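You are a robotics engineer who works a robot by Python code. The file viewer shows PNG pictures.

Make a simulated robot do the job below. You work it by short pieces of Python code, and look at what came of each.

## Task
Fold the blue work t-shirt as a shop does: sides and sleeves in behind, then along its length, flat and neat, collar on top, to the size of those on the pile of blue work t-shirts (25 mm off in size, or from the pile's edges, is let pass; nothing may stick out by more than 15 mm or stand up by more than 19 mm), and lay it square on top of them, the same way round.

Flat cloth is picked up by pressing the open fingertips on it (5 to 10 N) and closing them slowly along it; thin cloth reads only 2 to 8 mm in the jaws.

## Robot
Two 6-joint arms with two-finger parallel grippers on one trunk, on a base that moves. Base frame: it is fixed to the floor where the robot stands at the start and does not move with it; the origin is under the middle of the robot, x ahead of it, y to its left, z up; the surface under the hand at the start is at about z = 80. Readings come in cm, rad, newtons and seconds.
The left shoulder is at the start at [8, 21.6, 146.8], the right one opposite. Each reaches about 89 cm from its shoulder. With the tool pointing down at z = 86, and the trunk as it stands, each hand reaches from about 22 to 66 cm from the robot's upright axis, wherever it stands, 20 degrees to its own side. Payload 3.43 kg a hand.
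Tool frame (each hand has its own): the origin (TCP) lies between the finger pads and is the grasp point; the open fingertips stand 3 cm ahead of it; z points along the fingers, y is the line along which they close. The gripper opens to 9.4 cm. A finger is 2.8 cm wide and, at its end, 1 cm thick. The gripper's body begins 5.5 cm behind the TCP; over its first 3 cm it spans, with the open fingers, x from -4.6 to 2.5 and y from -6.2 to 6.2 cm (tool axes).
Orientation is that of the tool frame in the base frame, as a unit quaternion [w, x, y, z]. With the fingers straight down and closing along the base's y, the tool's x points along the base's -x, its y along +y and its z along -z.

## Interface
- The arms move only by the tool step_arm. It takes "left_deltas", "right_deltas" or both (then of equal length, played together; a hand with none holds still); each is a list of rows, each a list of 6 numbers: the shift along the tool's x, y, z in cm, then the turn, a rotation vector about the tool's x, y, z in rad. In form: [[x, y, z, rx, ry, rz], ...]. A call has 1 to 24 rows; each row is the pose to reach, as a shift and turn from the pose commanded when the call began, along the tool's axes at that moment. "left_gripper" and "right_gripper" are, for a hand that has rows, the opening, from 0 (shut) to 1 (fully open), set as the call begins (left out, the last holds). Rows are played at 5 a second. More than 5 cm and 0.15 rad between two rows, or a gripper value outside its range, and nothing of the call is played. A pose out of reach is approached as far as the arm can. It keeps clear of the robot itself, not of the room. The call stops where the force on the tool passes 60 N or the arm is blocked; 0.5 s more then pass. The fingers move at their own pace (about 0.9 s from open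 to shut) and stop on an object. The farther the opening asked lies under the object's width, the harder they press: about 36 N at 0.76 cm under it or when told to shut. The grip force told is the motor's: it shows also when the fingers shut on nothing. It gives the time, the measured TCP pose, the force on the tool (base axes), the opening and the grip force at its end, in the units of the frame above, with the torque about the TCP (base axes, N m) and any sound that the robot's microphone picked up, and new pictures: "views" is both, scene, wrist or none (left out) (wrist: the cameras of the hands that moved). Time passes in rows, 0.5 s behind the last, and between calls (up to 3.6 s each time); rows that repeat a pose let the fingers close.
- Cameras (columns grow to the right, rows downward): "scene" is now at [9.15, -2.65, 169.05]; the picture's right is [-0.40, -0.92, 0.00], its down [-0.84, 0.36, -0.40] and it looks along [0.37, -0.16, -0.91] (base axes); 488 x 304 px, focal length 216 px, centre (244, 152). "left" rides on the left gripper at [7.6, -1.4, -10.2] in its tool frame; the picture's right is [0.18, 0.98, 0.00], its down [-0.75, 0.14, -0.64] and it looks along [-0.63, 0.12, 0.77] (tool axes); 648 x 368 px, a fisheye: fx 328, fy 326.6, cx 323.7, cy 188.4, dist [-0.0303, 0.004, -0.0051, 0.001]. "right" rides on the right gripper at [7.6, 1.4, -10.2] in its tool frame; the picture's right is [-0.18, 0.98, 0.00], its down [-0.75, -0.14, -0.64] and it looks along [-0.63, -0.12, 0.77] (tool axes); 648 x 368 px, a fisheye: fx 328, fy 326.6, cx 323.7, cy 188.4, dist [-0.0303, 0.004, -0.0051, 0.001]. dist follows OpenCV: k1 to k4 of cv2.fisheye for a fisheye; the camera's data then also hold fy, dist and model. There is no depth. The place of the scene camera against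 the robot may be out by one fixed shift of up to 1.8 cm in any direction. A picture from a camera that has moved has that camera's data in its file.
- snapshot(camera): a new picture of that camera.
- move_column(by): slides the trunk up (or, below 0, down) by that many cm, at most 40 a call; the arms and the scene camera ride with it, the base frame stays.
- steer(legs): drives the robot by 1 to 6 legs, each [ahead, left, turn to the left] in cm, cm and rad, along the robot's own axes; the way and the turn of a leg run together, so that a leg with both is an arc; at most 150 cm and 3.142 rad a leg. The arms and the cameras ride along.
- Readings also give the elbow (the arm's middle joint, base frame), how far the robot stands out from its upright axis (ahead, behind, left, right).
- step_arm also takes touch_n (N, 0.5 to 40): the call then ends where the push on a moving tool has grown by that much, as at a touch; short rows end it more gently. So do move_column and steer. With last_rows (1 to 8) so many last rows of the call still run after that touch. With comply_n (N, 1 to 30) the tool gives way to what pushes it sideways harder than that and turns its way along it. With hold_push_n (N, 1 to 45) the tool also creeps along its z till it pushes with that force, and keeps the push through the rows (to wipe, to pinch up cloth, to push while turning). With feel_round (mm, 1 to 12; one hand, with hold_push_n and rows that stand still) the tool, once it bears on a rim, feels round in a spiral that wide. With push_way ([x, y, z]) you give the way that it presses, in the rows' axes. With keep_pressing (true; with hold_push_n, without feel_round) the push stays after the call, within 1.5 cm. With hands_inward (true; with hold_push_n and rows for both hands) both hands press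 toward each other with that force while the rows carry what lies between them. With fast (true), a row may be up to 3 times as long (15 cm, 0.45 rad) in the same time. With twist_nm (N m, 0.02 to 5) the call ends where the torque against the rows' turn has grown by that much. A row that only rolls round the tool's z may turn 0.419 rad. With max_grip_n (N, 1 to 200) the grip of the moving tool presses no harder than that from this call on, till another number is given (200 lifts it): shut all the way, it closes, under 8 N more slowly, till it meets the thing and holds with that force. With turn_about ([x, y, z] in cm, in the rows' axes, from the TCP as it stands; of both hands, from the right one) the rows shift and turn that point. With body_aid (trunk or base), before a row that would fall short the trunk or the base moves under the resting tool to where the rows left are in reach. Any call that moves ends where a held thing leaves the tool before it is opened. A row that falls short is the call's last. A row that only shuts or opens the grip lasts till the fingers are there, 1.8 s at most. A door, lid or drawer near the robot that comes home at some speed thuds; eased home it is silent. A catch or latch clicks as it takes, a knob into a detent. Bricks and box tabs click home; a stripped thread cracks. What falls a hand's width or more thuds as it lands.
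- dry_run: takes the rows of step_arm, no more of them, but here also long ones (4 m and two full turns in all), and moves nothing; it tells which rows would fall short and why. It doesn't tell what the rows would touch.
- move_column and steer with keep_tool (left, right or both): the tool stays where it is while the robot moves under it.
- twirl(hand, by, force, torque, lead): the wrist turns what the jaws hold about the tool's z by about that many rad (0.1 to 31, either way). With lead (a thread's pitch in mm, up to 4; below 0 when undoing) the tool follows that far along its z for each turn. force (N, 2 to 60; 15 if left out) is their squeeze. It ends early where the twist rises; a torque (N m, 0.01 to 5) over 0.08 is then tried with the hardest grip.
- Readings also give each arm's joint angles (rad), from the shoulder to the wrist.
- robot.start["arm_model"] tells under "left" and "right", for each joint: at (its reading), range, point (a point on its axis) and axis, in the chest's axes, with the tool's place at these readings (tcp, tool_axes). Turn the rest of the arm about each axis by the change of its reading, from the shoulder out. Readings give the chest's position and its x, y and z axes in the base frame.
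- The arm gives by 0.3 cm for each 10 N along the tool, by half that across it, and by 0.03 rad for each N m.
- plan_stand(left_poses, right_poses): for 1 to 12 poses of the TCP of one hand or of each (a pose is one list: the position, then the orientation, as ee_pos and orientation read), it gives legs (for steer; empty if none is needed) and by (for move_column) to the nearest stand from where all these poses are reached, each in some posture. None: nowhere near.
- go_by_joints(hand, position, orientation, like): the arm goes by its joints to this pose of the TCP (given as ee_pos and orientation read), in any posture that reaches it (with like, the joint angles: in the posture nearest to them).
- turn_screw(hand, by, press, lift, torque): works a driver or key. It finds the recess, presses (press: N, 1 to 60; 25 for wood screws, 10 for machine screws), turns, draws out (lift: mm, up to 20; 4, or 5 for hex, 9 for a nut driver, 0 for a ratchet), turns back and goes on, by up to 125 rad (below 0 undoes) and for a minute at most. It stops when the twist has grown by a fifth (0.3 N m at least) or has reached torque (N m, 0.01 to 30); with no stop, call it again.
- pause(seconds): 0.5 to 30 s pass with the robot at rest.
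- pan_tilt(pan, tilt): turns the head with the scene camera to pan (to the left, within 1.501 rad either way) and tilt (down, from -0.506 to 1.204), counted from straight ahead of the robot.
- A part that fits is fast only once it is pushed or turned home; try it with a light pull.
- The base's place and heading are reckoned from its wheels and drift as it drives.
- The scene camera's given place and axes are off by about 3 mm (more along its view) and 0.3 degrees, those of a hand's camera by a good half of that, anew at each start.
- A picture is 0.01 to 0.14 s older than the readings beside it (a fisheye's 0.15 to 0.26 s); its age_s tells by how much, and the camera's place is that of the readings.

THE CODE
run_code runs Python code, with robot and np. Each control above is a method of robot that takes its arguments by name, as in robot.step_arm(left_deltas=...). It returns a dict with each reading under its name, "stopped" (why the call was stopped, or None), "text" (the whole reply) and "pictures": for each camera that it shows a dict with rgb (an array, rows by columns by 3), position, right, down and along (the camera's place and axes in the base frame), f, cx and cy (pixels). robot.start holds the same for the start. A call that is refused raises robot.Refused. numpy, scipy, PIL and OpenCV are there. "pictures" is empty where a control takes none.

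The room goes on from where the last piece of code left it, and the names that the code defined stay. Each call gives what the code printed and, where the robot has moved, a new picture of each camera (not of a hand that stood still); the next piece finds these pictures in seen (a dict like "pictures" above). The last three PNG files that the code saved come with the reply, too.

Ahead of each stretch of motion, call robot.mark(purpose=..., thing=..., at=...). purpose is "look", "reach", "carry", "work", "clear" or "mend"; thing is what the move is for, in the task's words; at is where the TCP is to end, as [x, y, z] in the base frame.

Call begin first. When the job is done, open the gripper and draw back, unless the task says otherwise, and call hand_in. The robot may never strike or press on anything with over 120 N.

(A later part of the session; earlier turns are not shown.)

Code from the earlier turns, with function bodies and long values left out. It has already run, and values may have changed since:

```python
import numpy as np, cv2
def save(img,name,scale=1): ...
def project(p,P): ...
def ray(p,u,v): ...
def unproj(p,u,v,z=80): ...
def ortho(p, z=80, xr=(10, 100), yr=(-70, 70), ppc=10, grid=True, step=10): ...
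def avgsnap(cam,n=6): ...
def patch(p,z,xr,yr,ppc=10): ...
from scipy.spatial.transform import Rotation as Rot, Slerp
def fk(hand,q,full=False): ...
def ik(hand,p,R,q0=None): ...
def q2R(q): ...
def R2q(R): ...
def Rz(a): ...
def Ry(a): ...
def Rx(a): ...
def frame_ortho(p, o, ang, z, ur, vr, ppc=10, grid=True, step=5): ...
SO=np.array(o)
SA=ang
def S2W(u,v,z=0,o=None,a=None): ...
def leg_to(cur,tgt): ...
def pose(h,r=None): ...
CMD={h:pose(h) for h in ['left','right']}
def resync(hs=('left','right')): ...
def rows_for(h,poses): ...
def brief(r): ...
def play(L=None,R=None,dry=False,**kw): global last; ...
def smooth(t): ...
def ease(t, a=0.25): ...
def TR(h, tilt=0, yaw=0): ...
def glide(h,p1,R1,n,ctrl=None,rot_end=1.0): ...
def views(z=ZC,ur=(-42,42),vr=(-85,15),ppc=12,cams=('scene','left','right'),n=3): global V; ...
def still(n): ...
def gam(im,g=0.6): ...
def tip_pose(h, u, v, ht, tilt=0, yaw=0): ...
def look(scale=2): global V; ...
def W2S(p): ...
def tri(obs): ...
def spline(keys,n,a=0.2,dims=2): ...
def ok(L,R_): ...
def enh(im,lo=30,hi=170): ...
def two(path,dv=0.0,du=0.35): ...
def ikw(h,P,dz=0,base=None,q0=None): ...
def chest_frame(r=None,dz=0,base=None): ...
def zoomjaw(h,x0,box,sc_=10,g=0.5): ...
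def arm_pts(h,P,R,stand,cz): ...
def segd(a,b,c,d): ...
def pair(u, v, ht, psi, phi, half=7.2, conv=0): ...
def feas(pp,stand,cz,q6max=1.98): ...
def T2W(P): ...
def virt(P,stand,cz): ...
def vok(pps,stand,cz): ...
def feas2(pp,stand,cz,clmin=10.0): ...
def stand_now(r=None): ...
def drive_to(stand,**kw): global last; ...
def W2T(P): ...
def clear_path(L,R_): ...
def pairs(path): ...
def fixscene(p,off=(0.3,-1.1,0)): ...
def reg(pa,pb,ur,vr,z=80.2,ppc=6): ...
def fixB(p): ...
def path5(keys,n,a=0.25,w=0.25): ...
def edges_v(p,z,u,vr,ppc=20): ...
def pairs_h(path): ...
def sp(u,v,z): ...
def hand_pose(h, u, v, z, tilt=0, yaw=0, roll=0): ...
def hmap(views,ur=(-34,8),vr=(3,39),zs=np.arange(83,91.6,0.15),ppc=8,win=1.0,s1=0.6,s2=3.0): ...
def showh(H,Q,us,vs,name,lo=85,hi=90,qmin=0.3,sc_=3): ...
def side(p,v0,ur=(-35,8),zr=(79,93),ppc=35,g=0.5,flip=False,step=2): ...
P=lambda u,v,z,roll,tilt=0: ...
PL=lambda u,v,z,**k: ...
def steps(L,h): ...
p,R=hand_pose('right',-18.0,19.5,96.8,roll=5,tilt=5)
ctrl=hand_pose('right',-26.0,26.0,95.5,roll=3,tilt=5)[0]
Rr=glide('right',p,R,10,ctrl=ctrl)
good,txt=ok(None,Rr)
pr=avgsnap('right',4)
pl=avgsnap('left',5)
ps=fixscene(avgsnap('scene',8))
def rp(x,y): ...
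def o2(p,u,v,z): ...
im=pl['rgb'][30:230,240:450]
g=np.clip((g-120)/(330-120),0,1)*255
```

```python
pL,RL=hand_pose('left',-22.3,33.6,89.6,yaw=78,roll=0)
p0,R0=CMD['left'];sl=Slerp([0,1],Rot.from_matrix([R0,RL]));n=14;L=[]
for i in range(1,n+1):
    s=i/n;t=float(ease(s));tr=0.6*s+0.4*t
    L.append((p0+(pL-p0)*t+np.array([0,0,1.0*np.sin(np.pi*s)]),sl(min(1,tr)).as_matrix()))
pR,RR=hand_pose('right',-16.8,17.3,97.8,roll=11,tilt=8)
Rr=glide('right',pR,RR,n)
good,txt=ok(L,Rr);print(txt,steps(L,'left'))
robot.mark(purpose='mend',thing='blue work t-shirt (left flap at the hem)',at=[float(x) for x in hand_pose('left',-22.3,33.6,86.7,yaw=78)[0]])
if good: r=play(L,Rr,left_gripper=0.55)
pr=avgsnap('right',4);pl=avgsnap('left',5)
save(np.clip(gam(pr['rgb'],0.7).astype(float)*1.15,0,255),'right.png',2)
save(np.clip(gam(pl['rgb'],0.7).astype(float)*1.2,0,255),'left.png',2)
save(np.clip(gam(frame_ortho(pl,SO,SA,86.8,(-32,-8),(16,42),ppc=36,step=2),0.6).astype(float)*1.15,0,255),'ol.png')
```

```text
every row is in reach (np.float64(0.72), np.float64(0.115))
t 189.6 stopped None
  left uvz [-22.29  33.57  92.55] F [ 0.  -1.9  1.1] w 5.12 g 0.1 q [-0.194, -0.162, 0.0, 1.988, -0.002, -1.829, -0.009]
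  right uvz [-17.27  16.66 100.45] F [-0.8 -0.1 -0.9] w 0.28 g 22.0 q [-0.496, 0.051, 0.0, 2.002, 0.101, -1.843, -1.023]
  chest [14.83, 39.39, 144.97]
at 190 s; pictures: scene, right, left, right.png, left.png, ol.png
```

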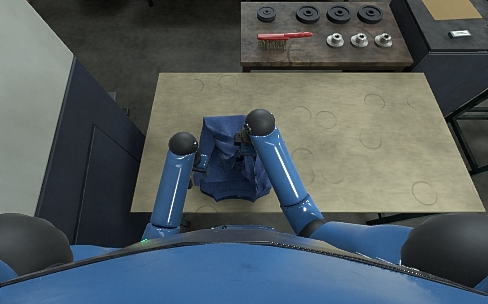

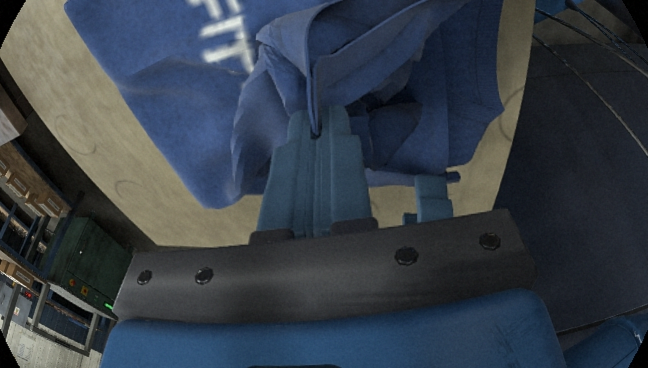

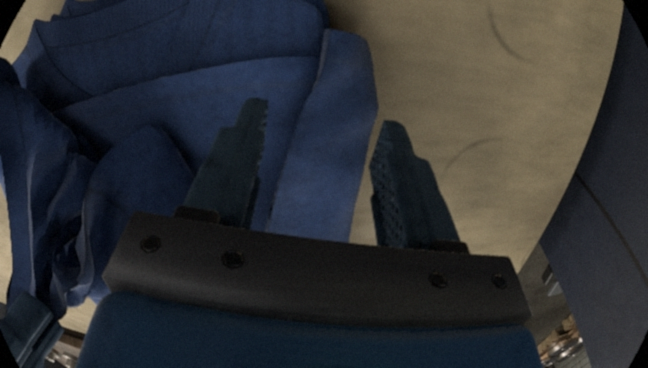

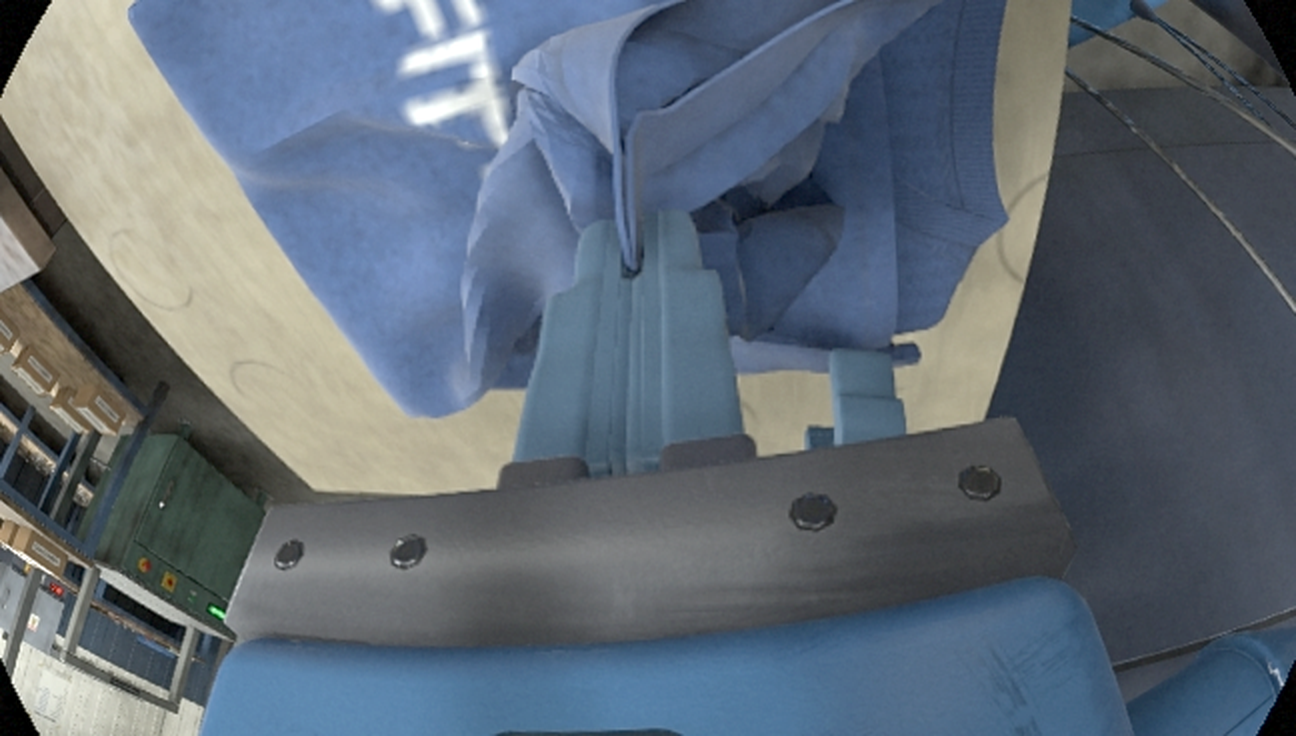

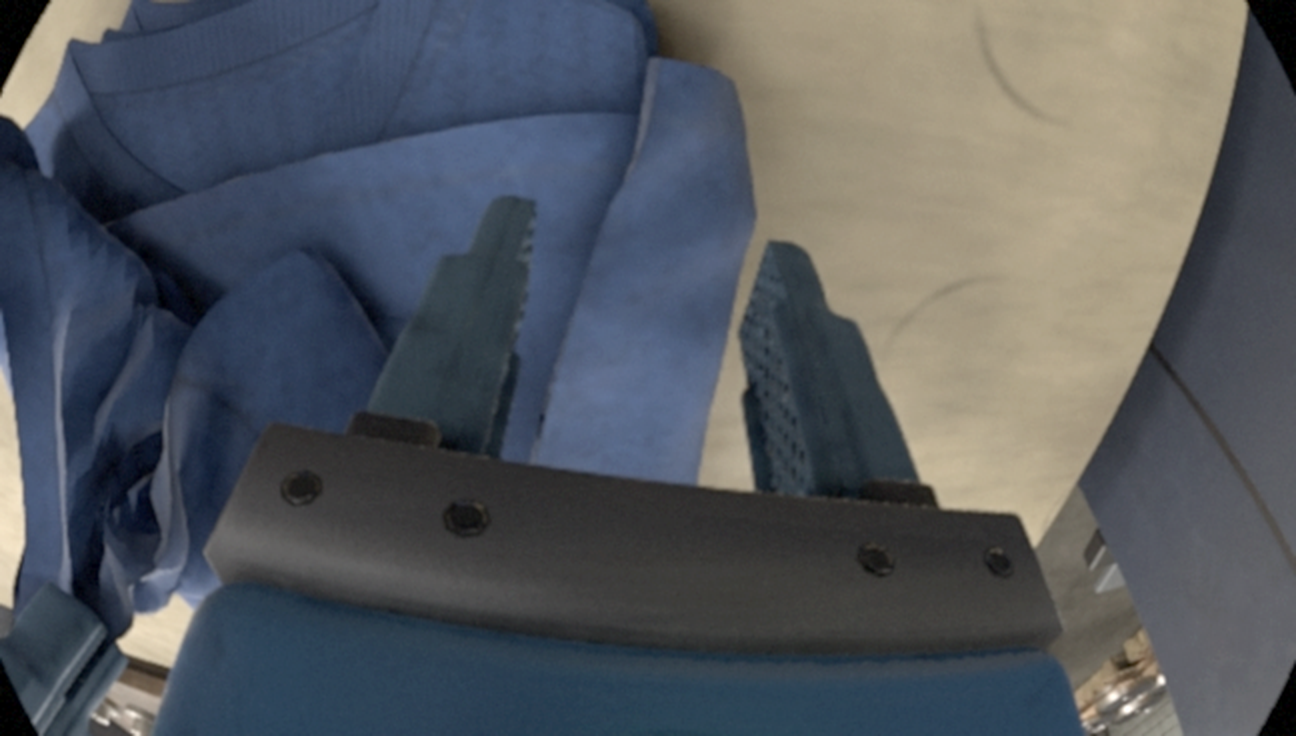

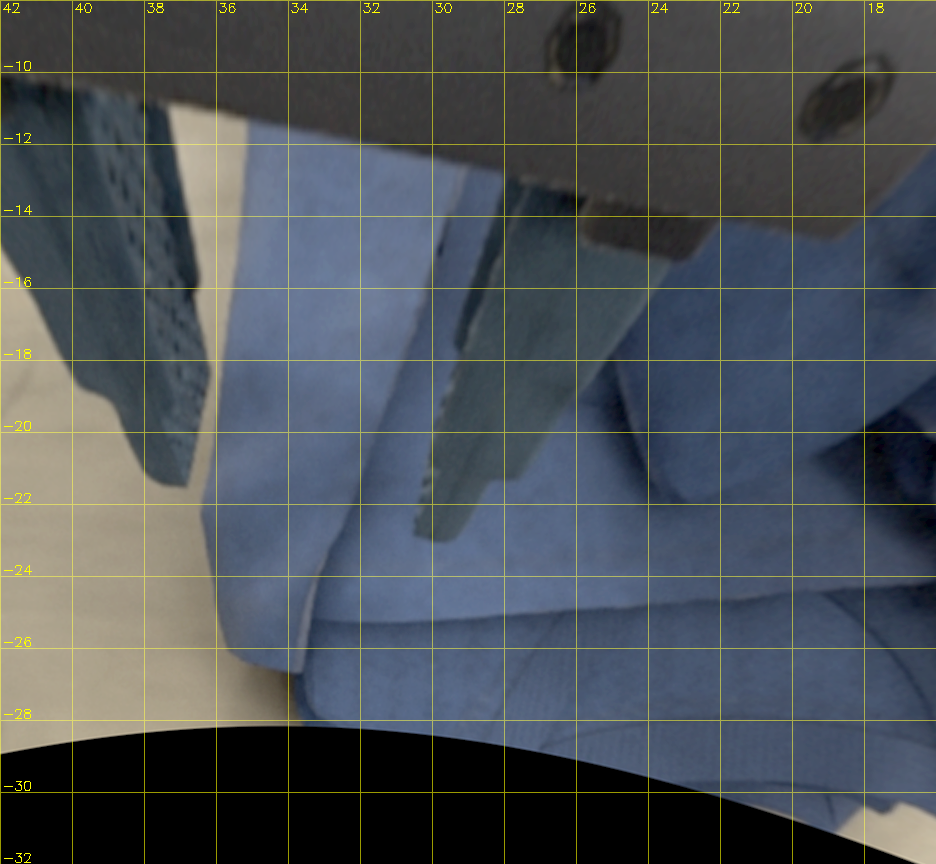

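```python
def HL(u,v,z,roll=0,yaw=78):
    R=Rz(SA)@Rx(np.radians(roll))@Rz(-SA)@hand_pose('left',0,0,0,yaw=yaw)[1]
    return (S2W(u,v,z)-3*R[:,2],R)
t=HL(-22.2,33.7,86.5,-10)
print(np.round(W2S(t[0]),2))
L=glide('left',*t,4)
good,txt=ok(L,None);print(txt)
if good:
    r=play(L,None)
    pa=avgsnap('left',3)
    r=play([CMD['left']]*2,None,left_gripper=0.28)
    pb=avgsnap('left',3)
    save(np.clip(gam(np.vstack([pa['rgb'][:260,100:560],pb['rgb'][:260,100:560]]),0.7).astype(float)*1.25,0,255),'left.png',2)
```

```text
[-22.2   34.22  89.45]
every row is in reach
t 191.0 stopped None
  left uvz [-22.16  34.2   89.44] F [ 0.9 -0.8  2.1] w 5.12 g 0.0 q [-0.049, -0.18, 0.0, 1.897, 0.176, -1.712, -0.126]
  right uvz [-17.27  16.68 100.47] F [-0.8 -0.1 -0.8] w 0.28 g 21.8 q [-0.496, 0.051, 0.0, 2.002, 0.099, -1.843, -1.023]
  chest [14.81, 39.4, 144.97]
t 192.9 stopped None
  left uvz [-22.17  34.23  89.39] F [ 0.9 -0.9  1.1] w 2.45 g 0.2 q [-0.049, -0.183, 0.0, 1.899, 0.176, -1.705, -0.127]
  right uvz [-17.27  16.68 100.47] F [-0.8 -0.2 -0.8] w 0.28 g 21.7 q [-0.496, 0.051, 0.0, 2.002, 0.099, -1.841, -1.023]
  chest [14.81, 39.41, 144.97]
at 193 s; pictures: scene, left, left.png
```

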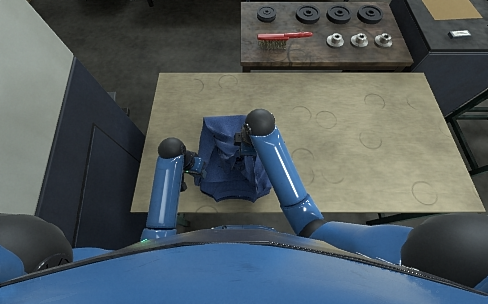

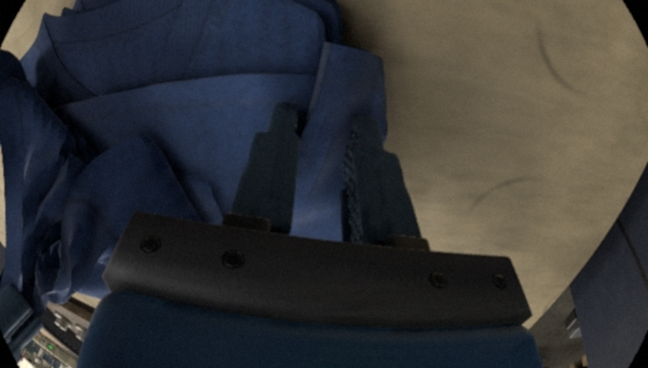

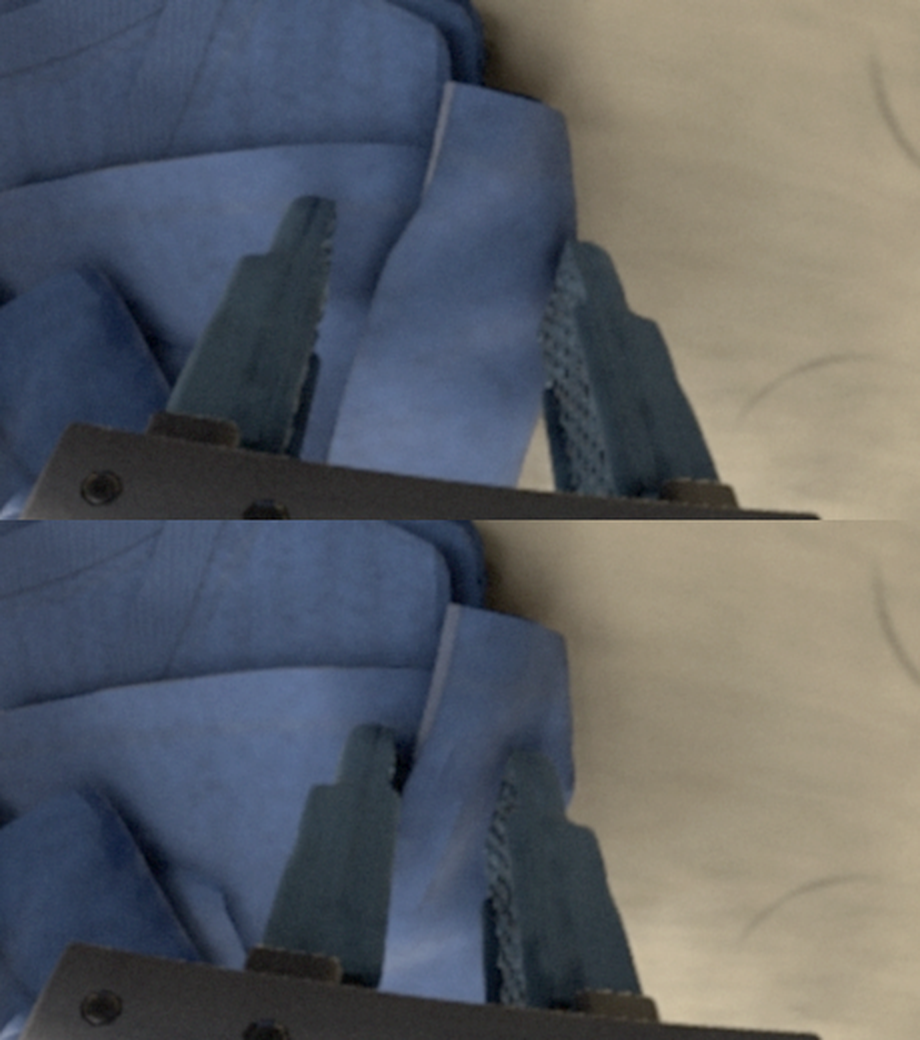

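```python
r=play([CMD['left']]*3,None,left_gripper=0.0)
pl=avgsnap('left',4);pr=avgsnap('right',3)
save(np.clip(gam(pl['rgb'],0.7).astype(float)*1.25,0,255),'left.png',2)
save(np.clip(gam(pr['rgb'][60:240,330:520],0.7).astype(float)*1.3,0,255),'rcrop.png',5)
```

```text
t 195.1 stopped None
  left uvz [-22.21  34.2   89.39] F [ 2.3 -0.4  1.1] w 0.35 g 15.5 q [-0.051, -0.183, 0.0, 1.899, 0.175, -1.703, -0.126]
  right uvz [-17.27  16.69 100.47] F [-0.9 -0.2 -0.8] w 0.28 g 21.5 q [-0.496, 0.051, 0.0, 2.002, 0.099, -1.843, -1.023]
  chest [14.81, 39.41, 144.97]
at 195 s; pictures: scene, left, left.png, rcrop.png
```

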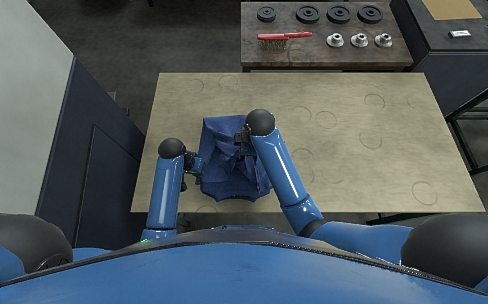

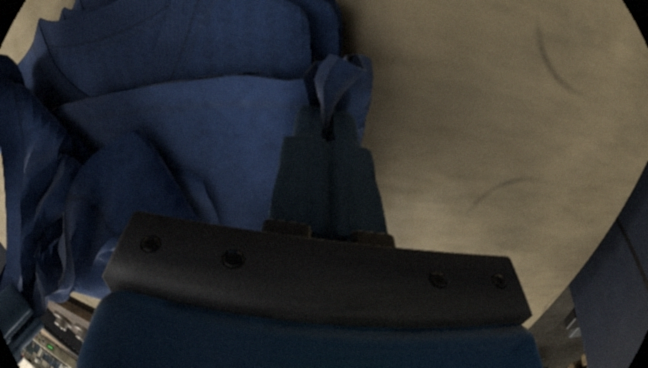

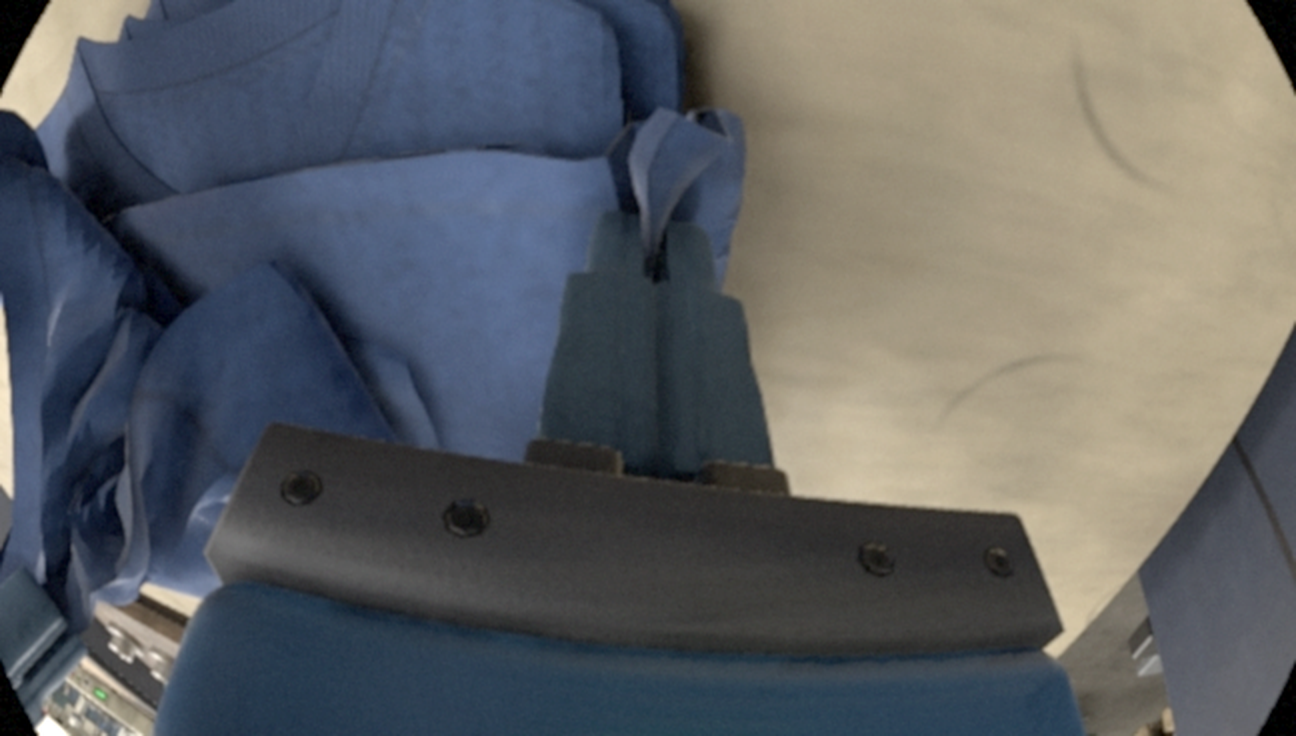

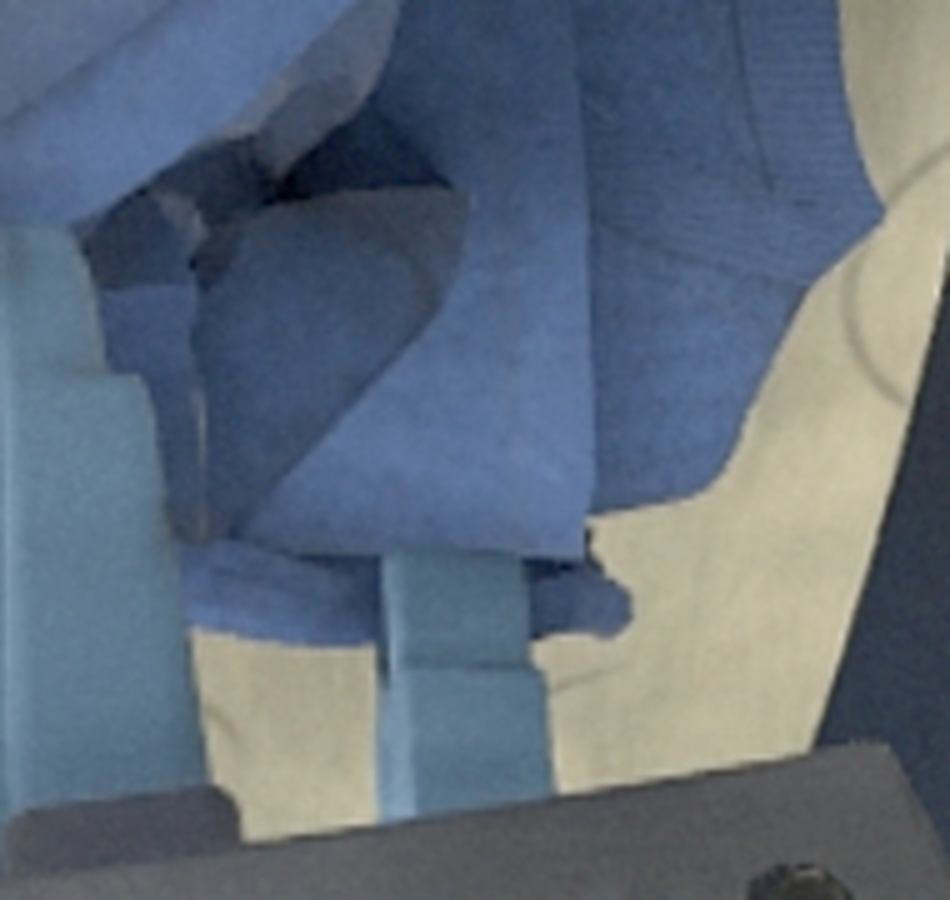

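```python
t=HL(-22.0,29.8,87.6,-6,yaw=88)
L=glide('left',*t,7,ctrl=HL(-22.2,33.0,89.3,-8)[0])
good,txt=ok(L,None);print(txt)
robot.mark(purpose='mend',thing='blue work t-shirt (roll the left flap in)',at=[float(x) for x in t[0]])
if good: r=play(L,None)
pl=avgsnap('left',5);pr=avgsnap('right',3);ps=fixscene(avgsnap('scene',6))
save(np.clip(gam(pl['rgb'],0.7).astype(float)*1.25,0,255),'left.png',2)
save(np.clip(gam(frame_ortho(pl,SO,SA,86.8,(-32,-8),(16,42),ppc=36,step=2),0.6).astype(float)*1.15,0,255),'ol.png')
save(gam(frame_ortho(ps,SO,SA,87.0,(-35,8),(0,42),ppc=22,step=2),0.7),'os.png')
```

```text
every row is in reach
t 197.1 stopped None
  left uvz [-21.91  30.11  90.59] F [-0.2  0.6  1.3] w 0.35 g 15.0 q [-0.232, -0.15, 0.0, 1.911, 0.106, -1.74, 0.225]
  right uvz [-17.26  16.68 100.43] F [-0.7  0.6 -0.8] w 0.28 g 21.7 q [-0.49, 0.049, 0.0, 2.004, 0.11, -1.838, -1.025]
  chest [14.83, 39.4, 144.97]
at 197 s; pictures: scene, left, left.png, ol.png, os.png
```

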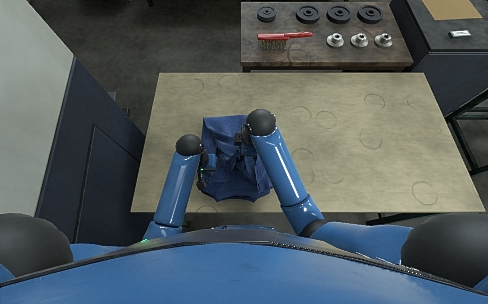

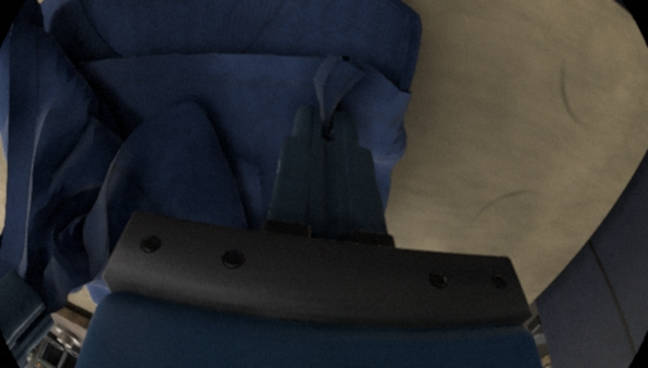

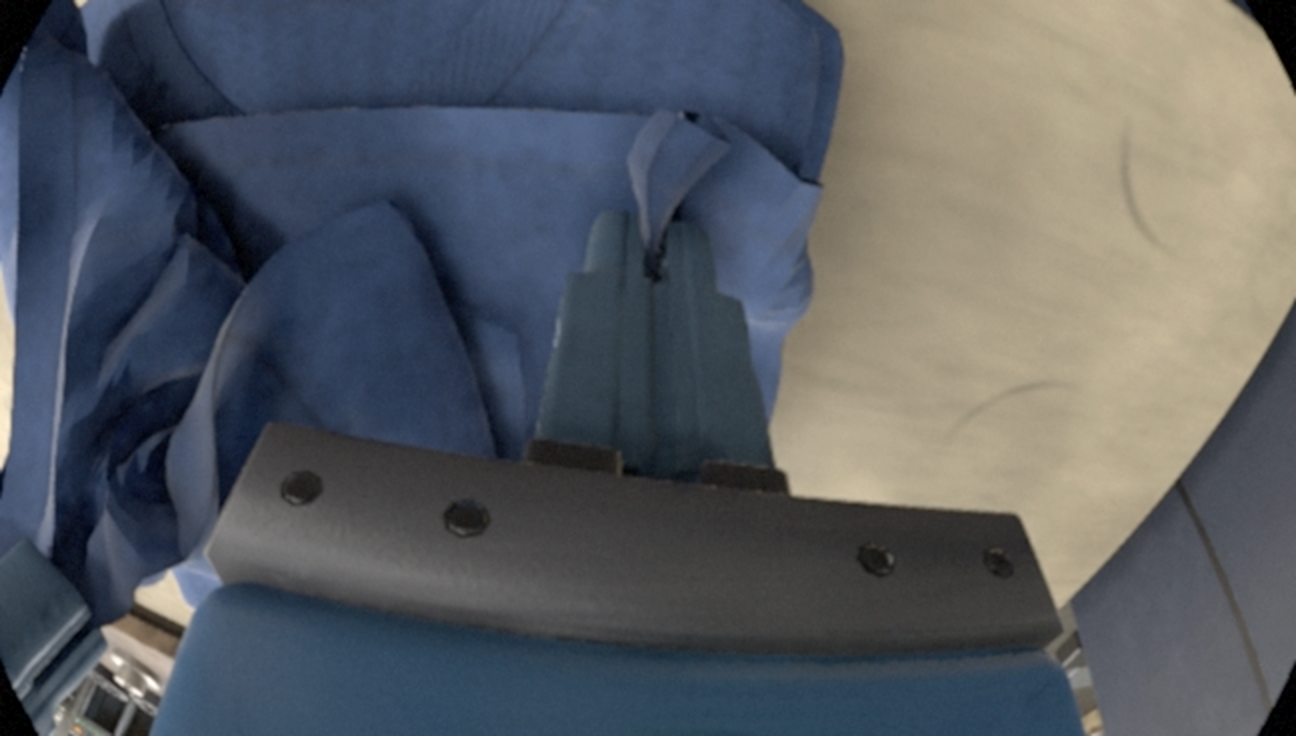

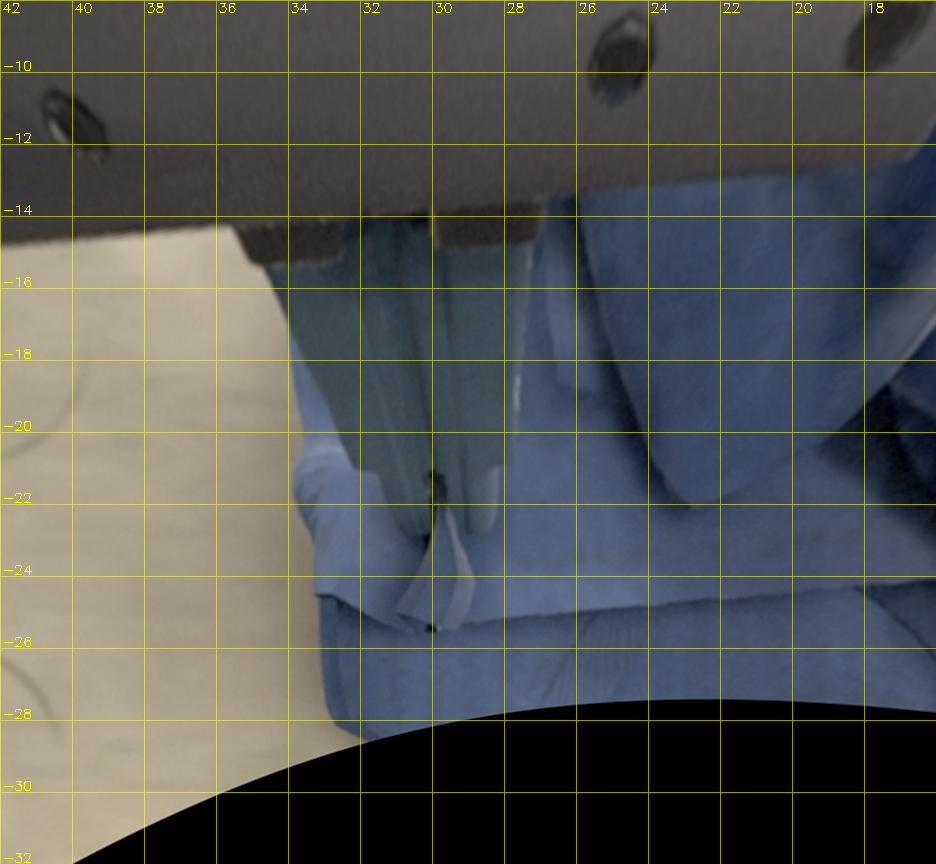

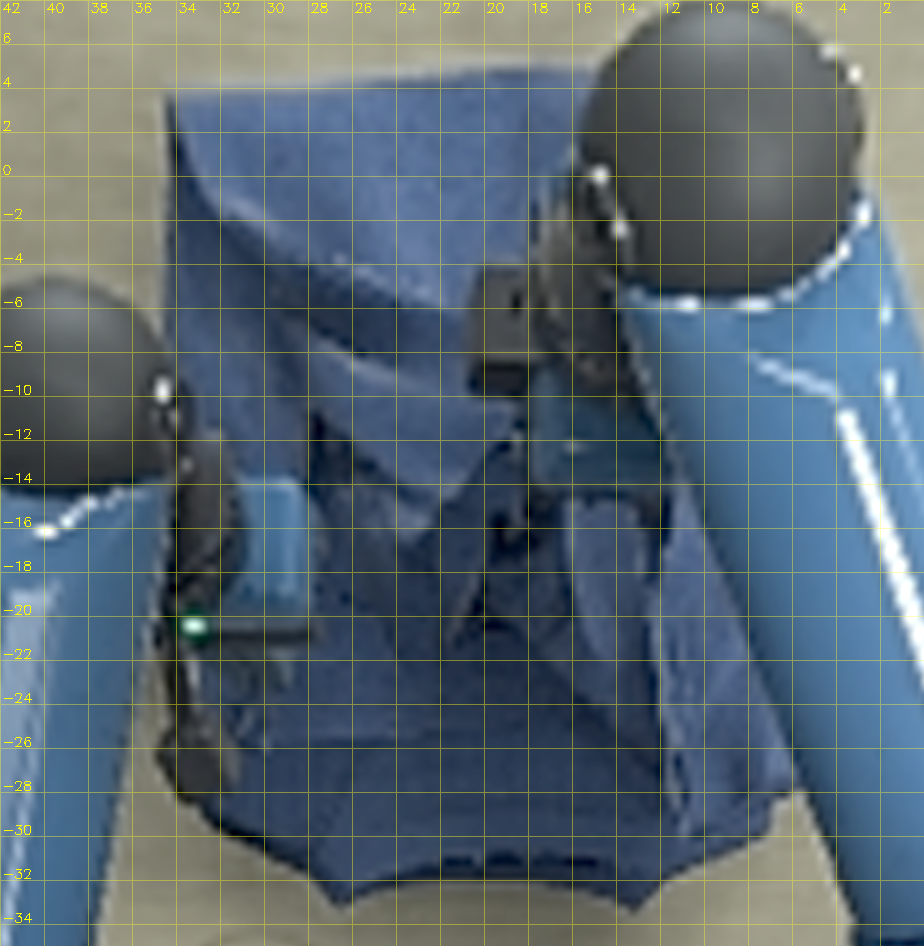

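```python
r=play([HL(-22.1,29.7,87.3,-6,88),HL(-22.2,29.6,87.15,-6,88)],None)
L=[HL(-22.2,29.5,87.15,-6,88),HL(-22.2,29.1,87.15,-6,88),HL(-22.2,28.6,87.2,-6,88),HL(-22.3,27.9,87.3,-7,88),HL(-22.4,27.2,87.5,-8,88),HL(-22.5,26.7,87.9,-9,88),HL(-22.7,26.6,88.8,-10,88),HL(-23.0,27.2,90.2,-10,88),HL(-23.3,28.8,91.5,-10,88),HL(-23.5,31.0,92.2,-10,88),HL(-23.6,33.2,92.5,-10,88),HL(-23.6,34.5,92.5,-10,88)]
good,txt=ok(L,None);print(txt)
robot.mark(purpose='clear',thing='blue work t-shirt (left flap)',at=[float(x) for x in L[-1][0]])
if good: r=play(L,None,left_gripper=0.22)
pl=avgsnap('left',5);pr=avgsnap('right',3);ps=fixscene(avgsnap('scene',6))
save(np.clip(gam(pl['rgb'],0.7).astype(float)*1.25,0,255),'left.png',2)
save(np.clip(gam(pr['rgb'],0.7).astype(float)*1.15,0,255),'right.png',2)
save(gam(frame_ortho(ps,SO,SA,87.0,(-35,8),(0,42),ppc=22,step=2),0.7),'os.png')
```

```text
t 197.9 stopped None
  left uvz [-22.1   29.93  90.16] F [ 2.1 -0.8  1.7] w 0.35 g 15.9 q [-0.239, -0.154, 0.0, 1.902, 0.106, -1.726, 0.23]
  right uvz [-17.27  16.67 100.44] F [-0.7  0.5 -0.8] w 0.28 g 21.4 q [-0.49, 0.049, 0.0, 2.004, 0.11, -1.838, -1.025]
  chest [14.81, 39.41, 144.98]
every row is in reach
t 200.9 stopped None
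  left uvz [-23.56  35.07  95.42] F [ 0.5 -0.2 -0.9] w 2.05 g 0.1 q [-0.019, -0.201, 0.0, 2.105, 0.188, -1.897, 0.054]
  right uvz [-17.27  16.67 100.44] F [-0.7  0.6 -0.8] w 0.28 g 21.9 q [-0.49, 0.049, 0.0, 2.004, 0.11, -1.838, -1.025]
  chest [14.81, 39.41, 144.97]
at 201 s; pictures: scene, left, left.png, right.png, os.png
```

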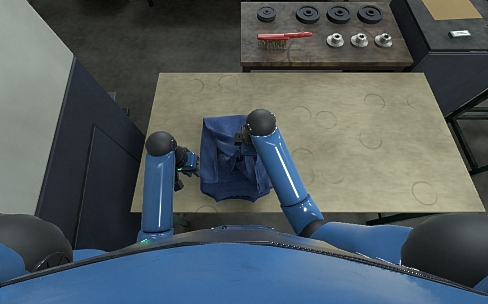

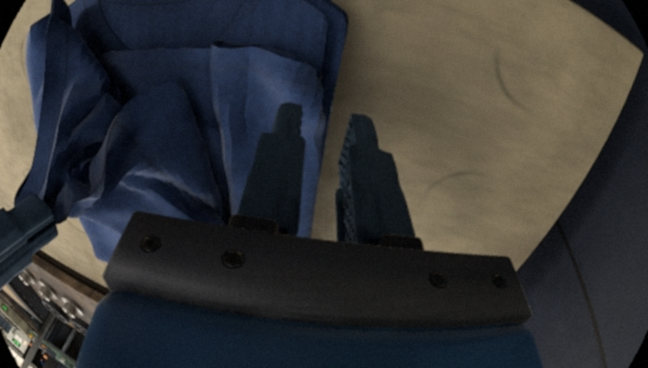

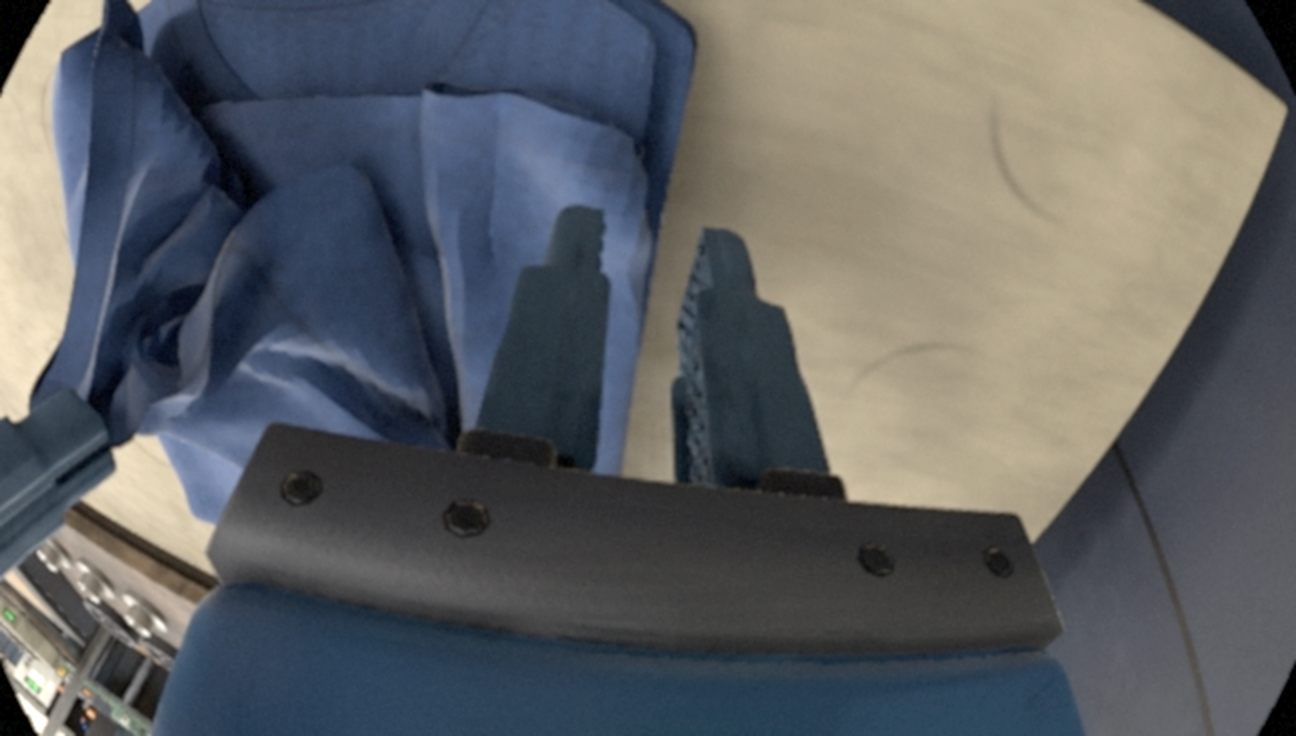

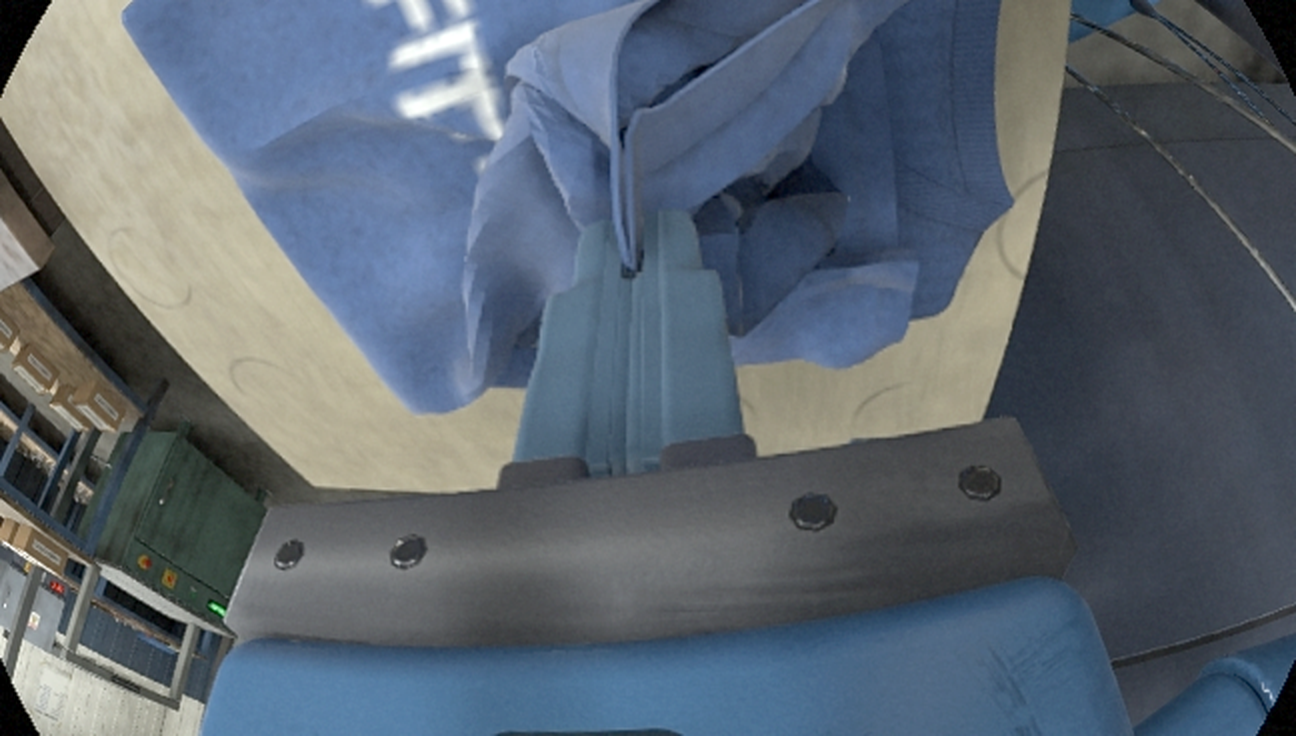

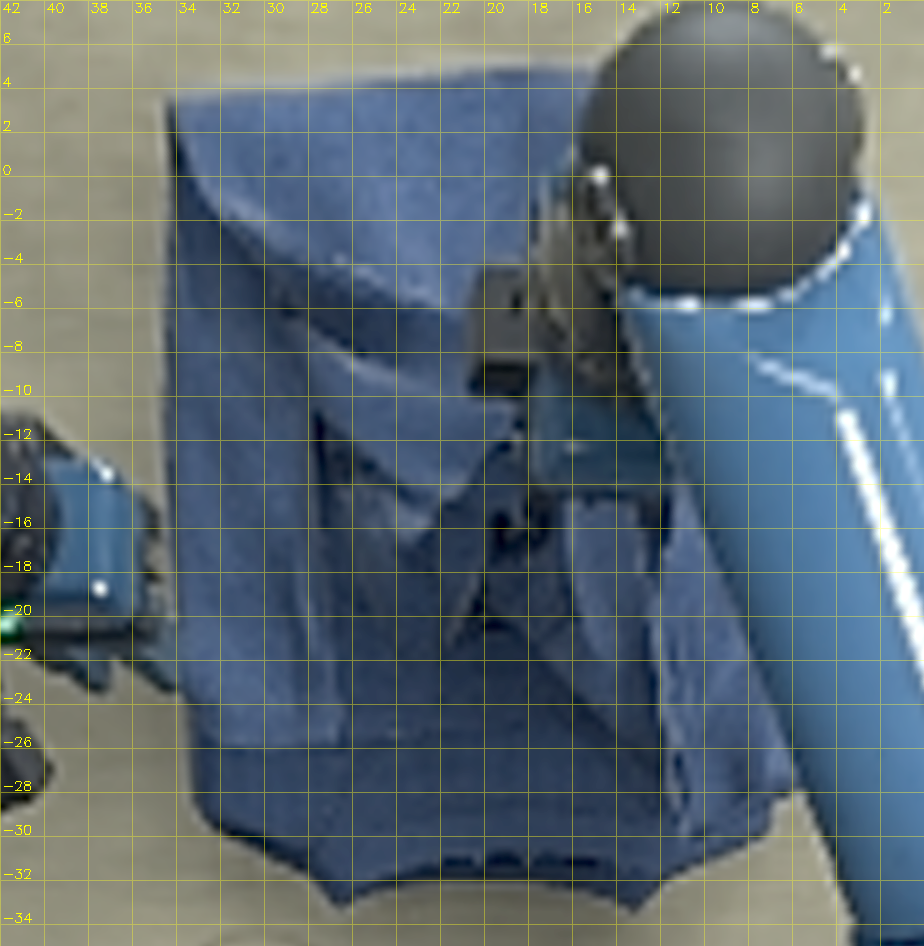

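```python
PR=lambda u,v,z,roll=4,tilt=5:hand_pose('right',u,v,z,roll=roll,tilt=tilt)
Rr=[PR(-17.0,17.6,97.9,11,8),PR(-17.6,18.6,98.1,10,8),PR(-18.6,20.2,98.2,9,8),PR(-19.9,22.1,98.0,8,7),PR(-21.3,24.0,97.5,7,7),PR(-22.6,25.5,96.8,6,6),PR(-23.7,26.6,96.1,5,6),PR(-24.4,27.2,95.5,5,5),PR(-24.6,27.4,95.3,5,5)]
tL=HL(-24,42,91.5,-14,88)
L=glide('left',*tL,6)+[tL]*3
good,txt=ok(L,Rr);print(txt)
robot.mark(purpose='mend',thing='blue work t-shirt (lay the left shoulder back)',at=[float(x) for x in PR(-27.3,29.8,87.2)[0]])
if good: r=play(L,Rr)
pl=avgsnap('left',5);pr=avgsnap('right',3);ps=fixscene(avgsnap('scene',6))
save(np.clip(gam(pl['rgb'],0.7).astype(float)*1.25,0,255),'left.png',2)
save(np.clip(gam(pr['rgb'],0.7).astype(float)*1.15,0,255),'right.png',2)
save(gam(frame_ortho(ps,SO,SA,87.5,(-35,8),(0,42),ppc=22,step=2),0.7),'os.png')
```

```text
every row is in reach
t 203.2 stopped None
  left uvz [-24.    42.69  94.33] F [ 1.1 -1.6  1.3] w 2.05 g 0.2 q [0.3, -0.185, 0.0, 2.047, 0.248, -1.927, -0.248]
  right uvz [-24.87  27.05  98.03] F [-0.2 -1.8 -0.9] w 0.28 g 21.8 q [-0.871, 0.105, 0.0, 1.869, -0.009, -1.852, -0.696]
  chest [14.81, 39.41, 144.97]
at 203 s; pictures: scene, right, left, left.png, right.png, os.png
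```

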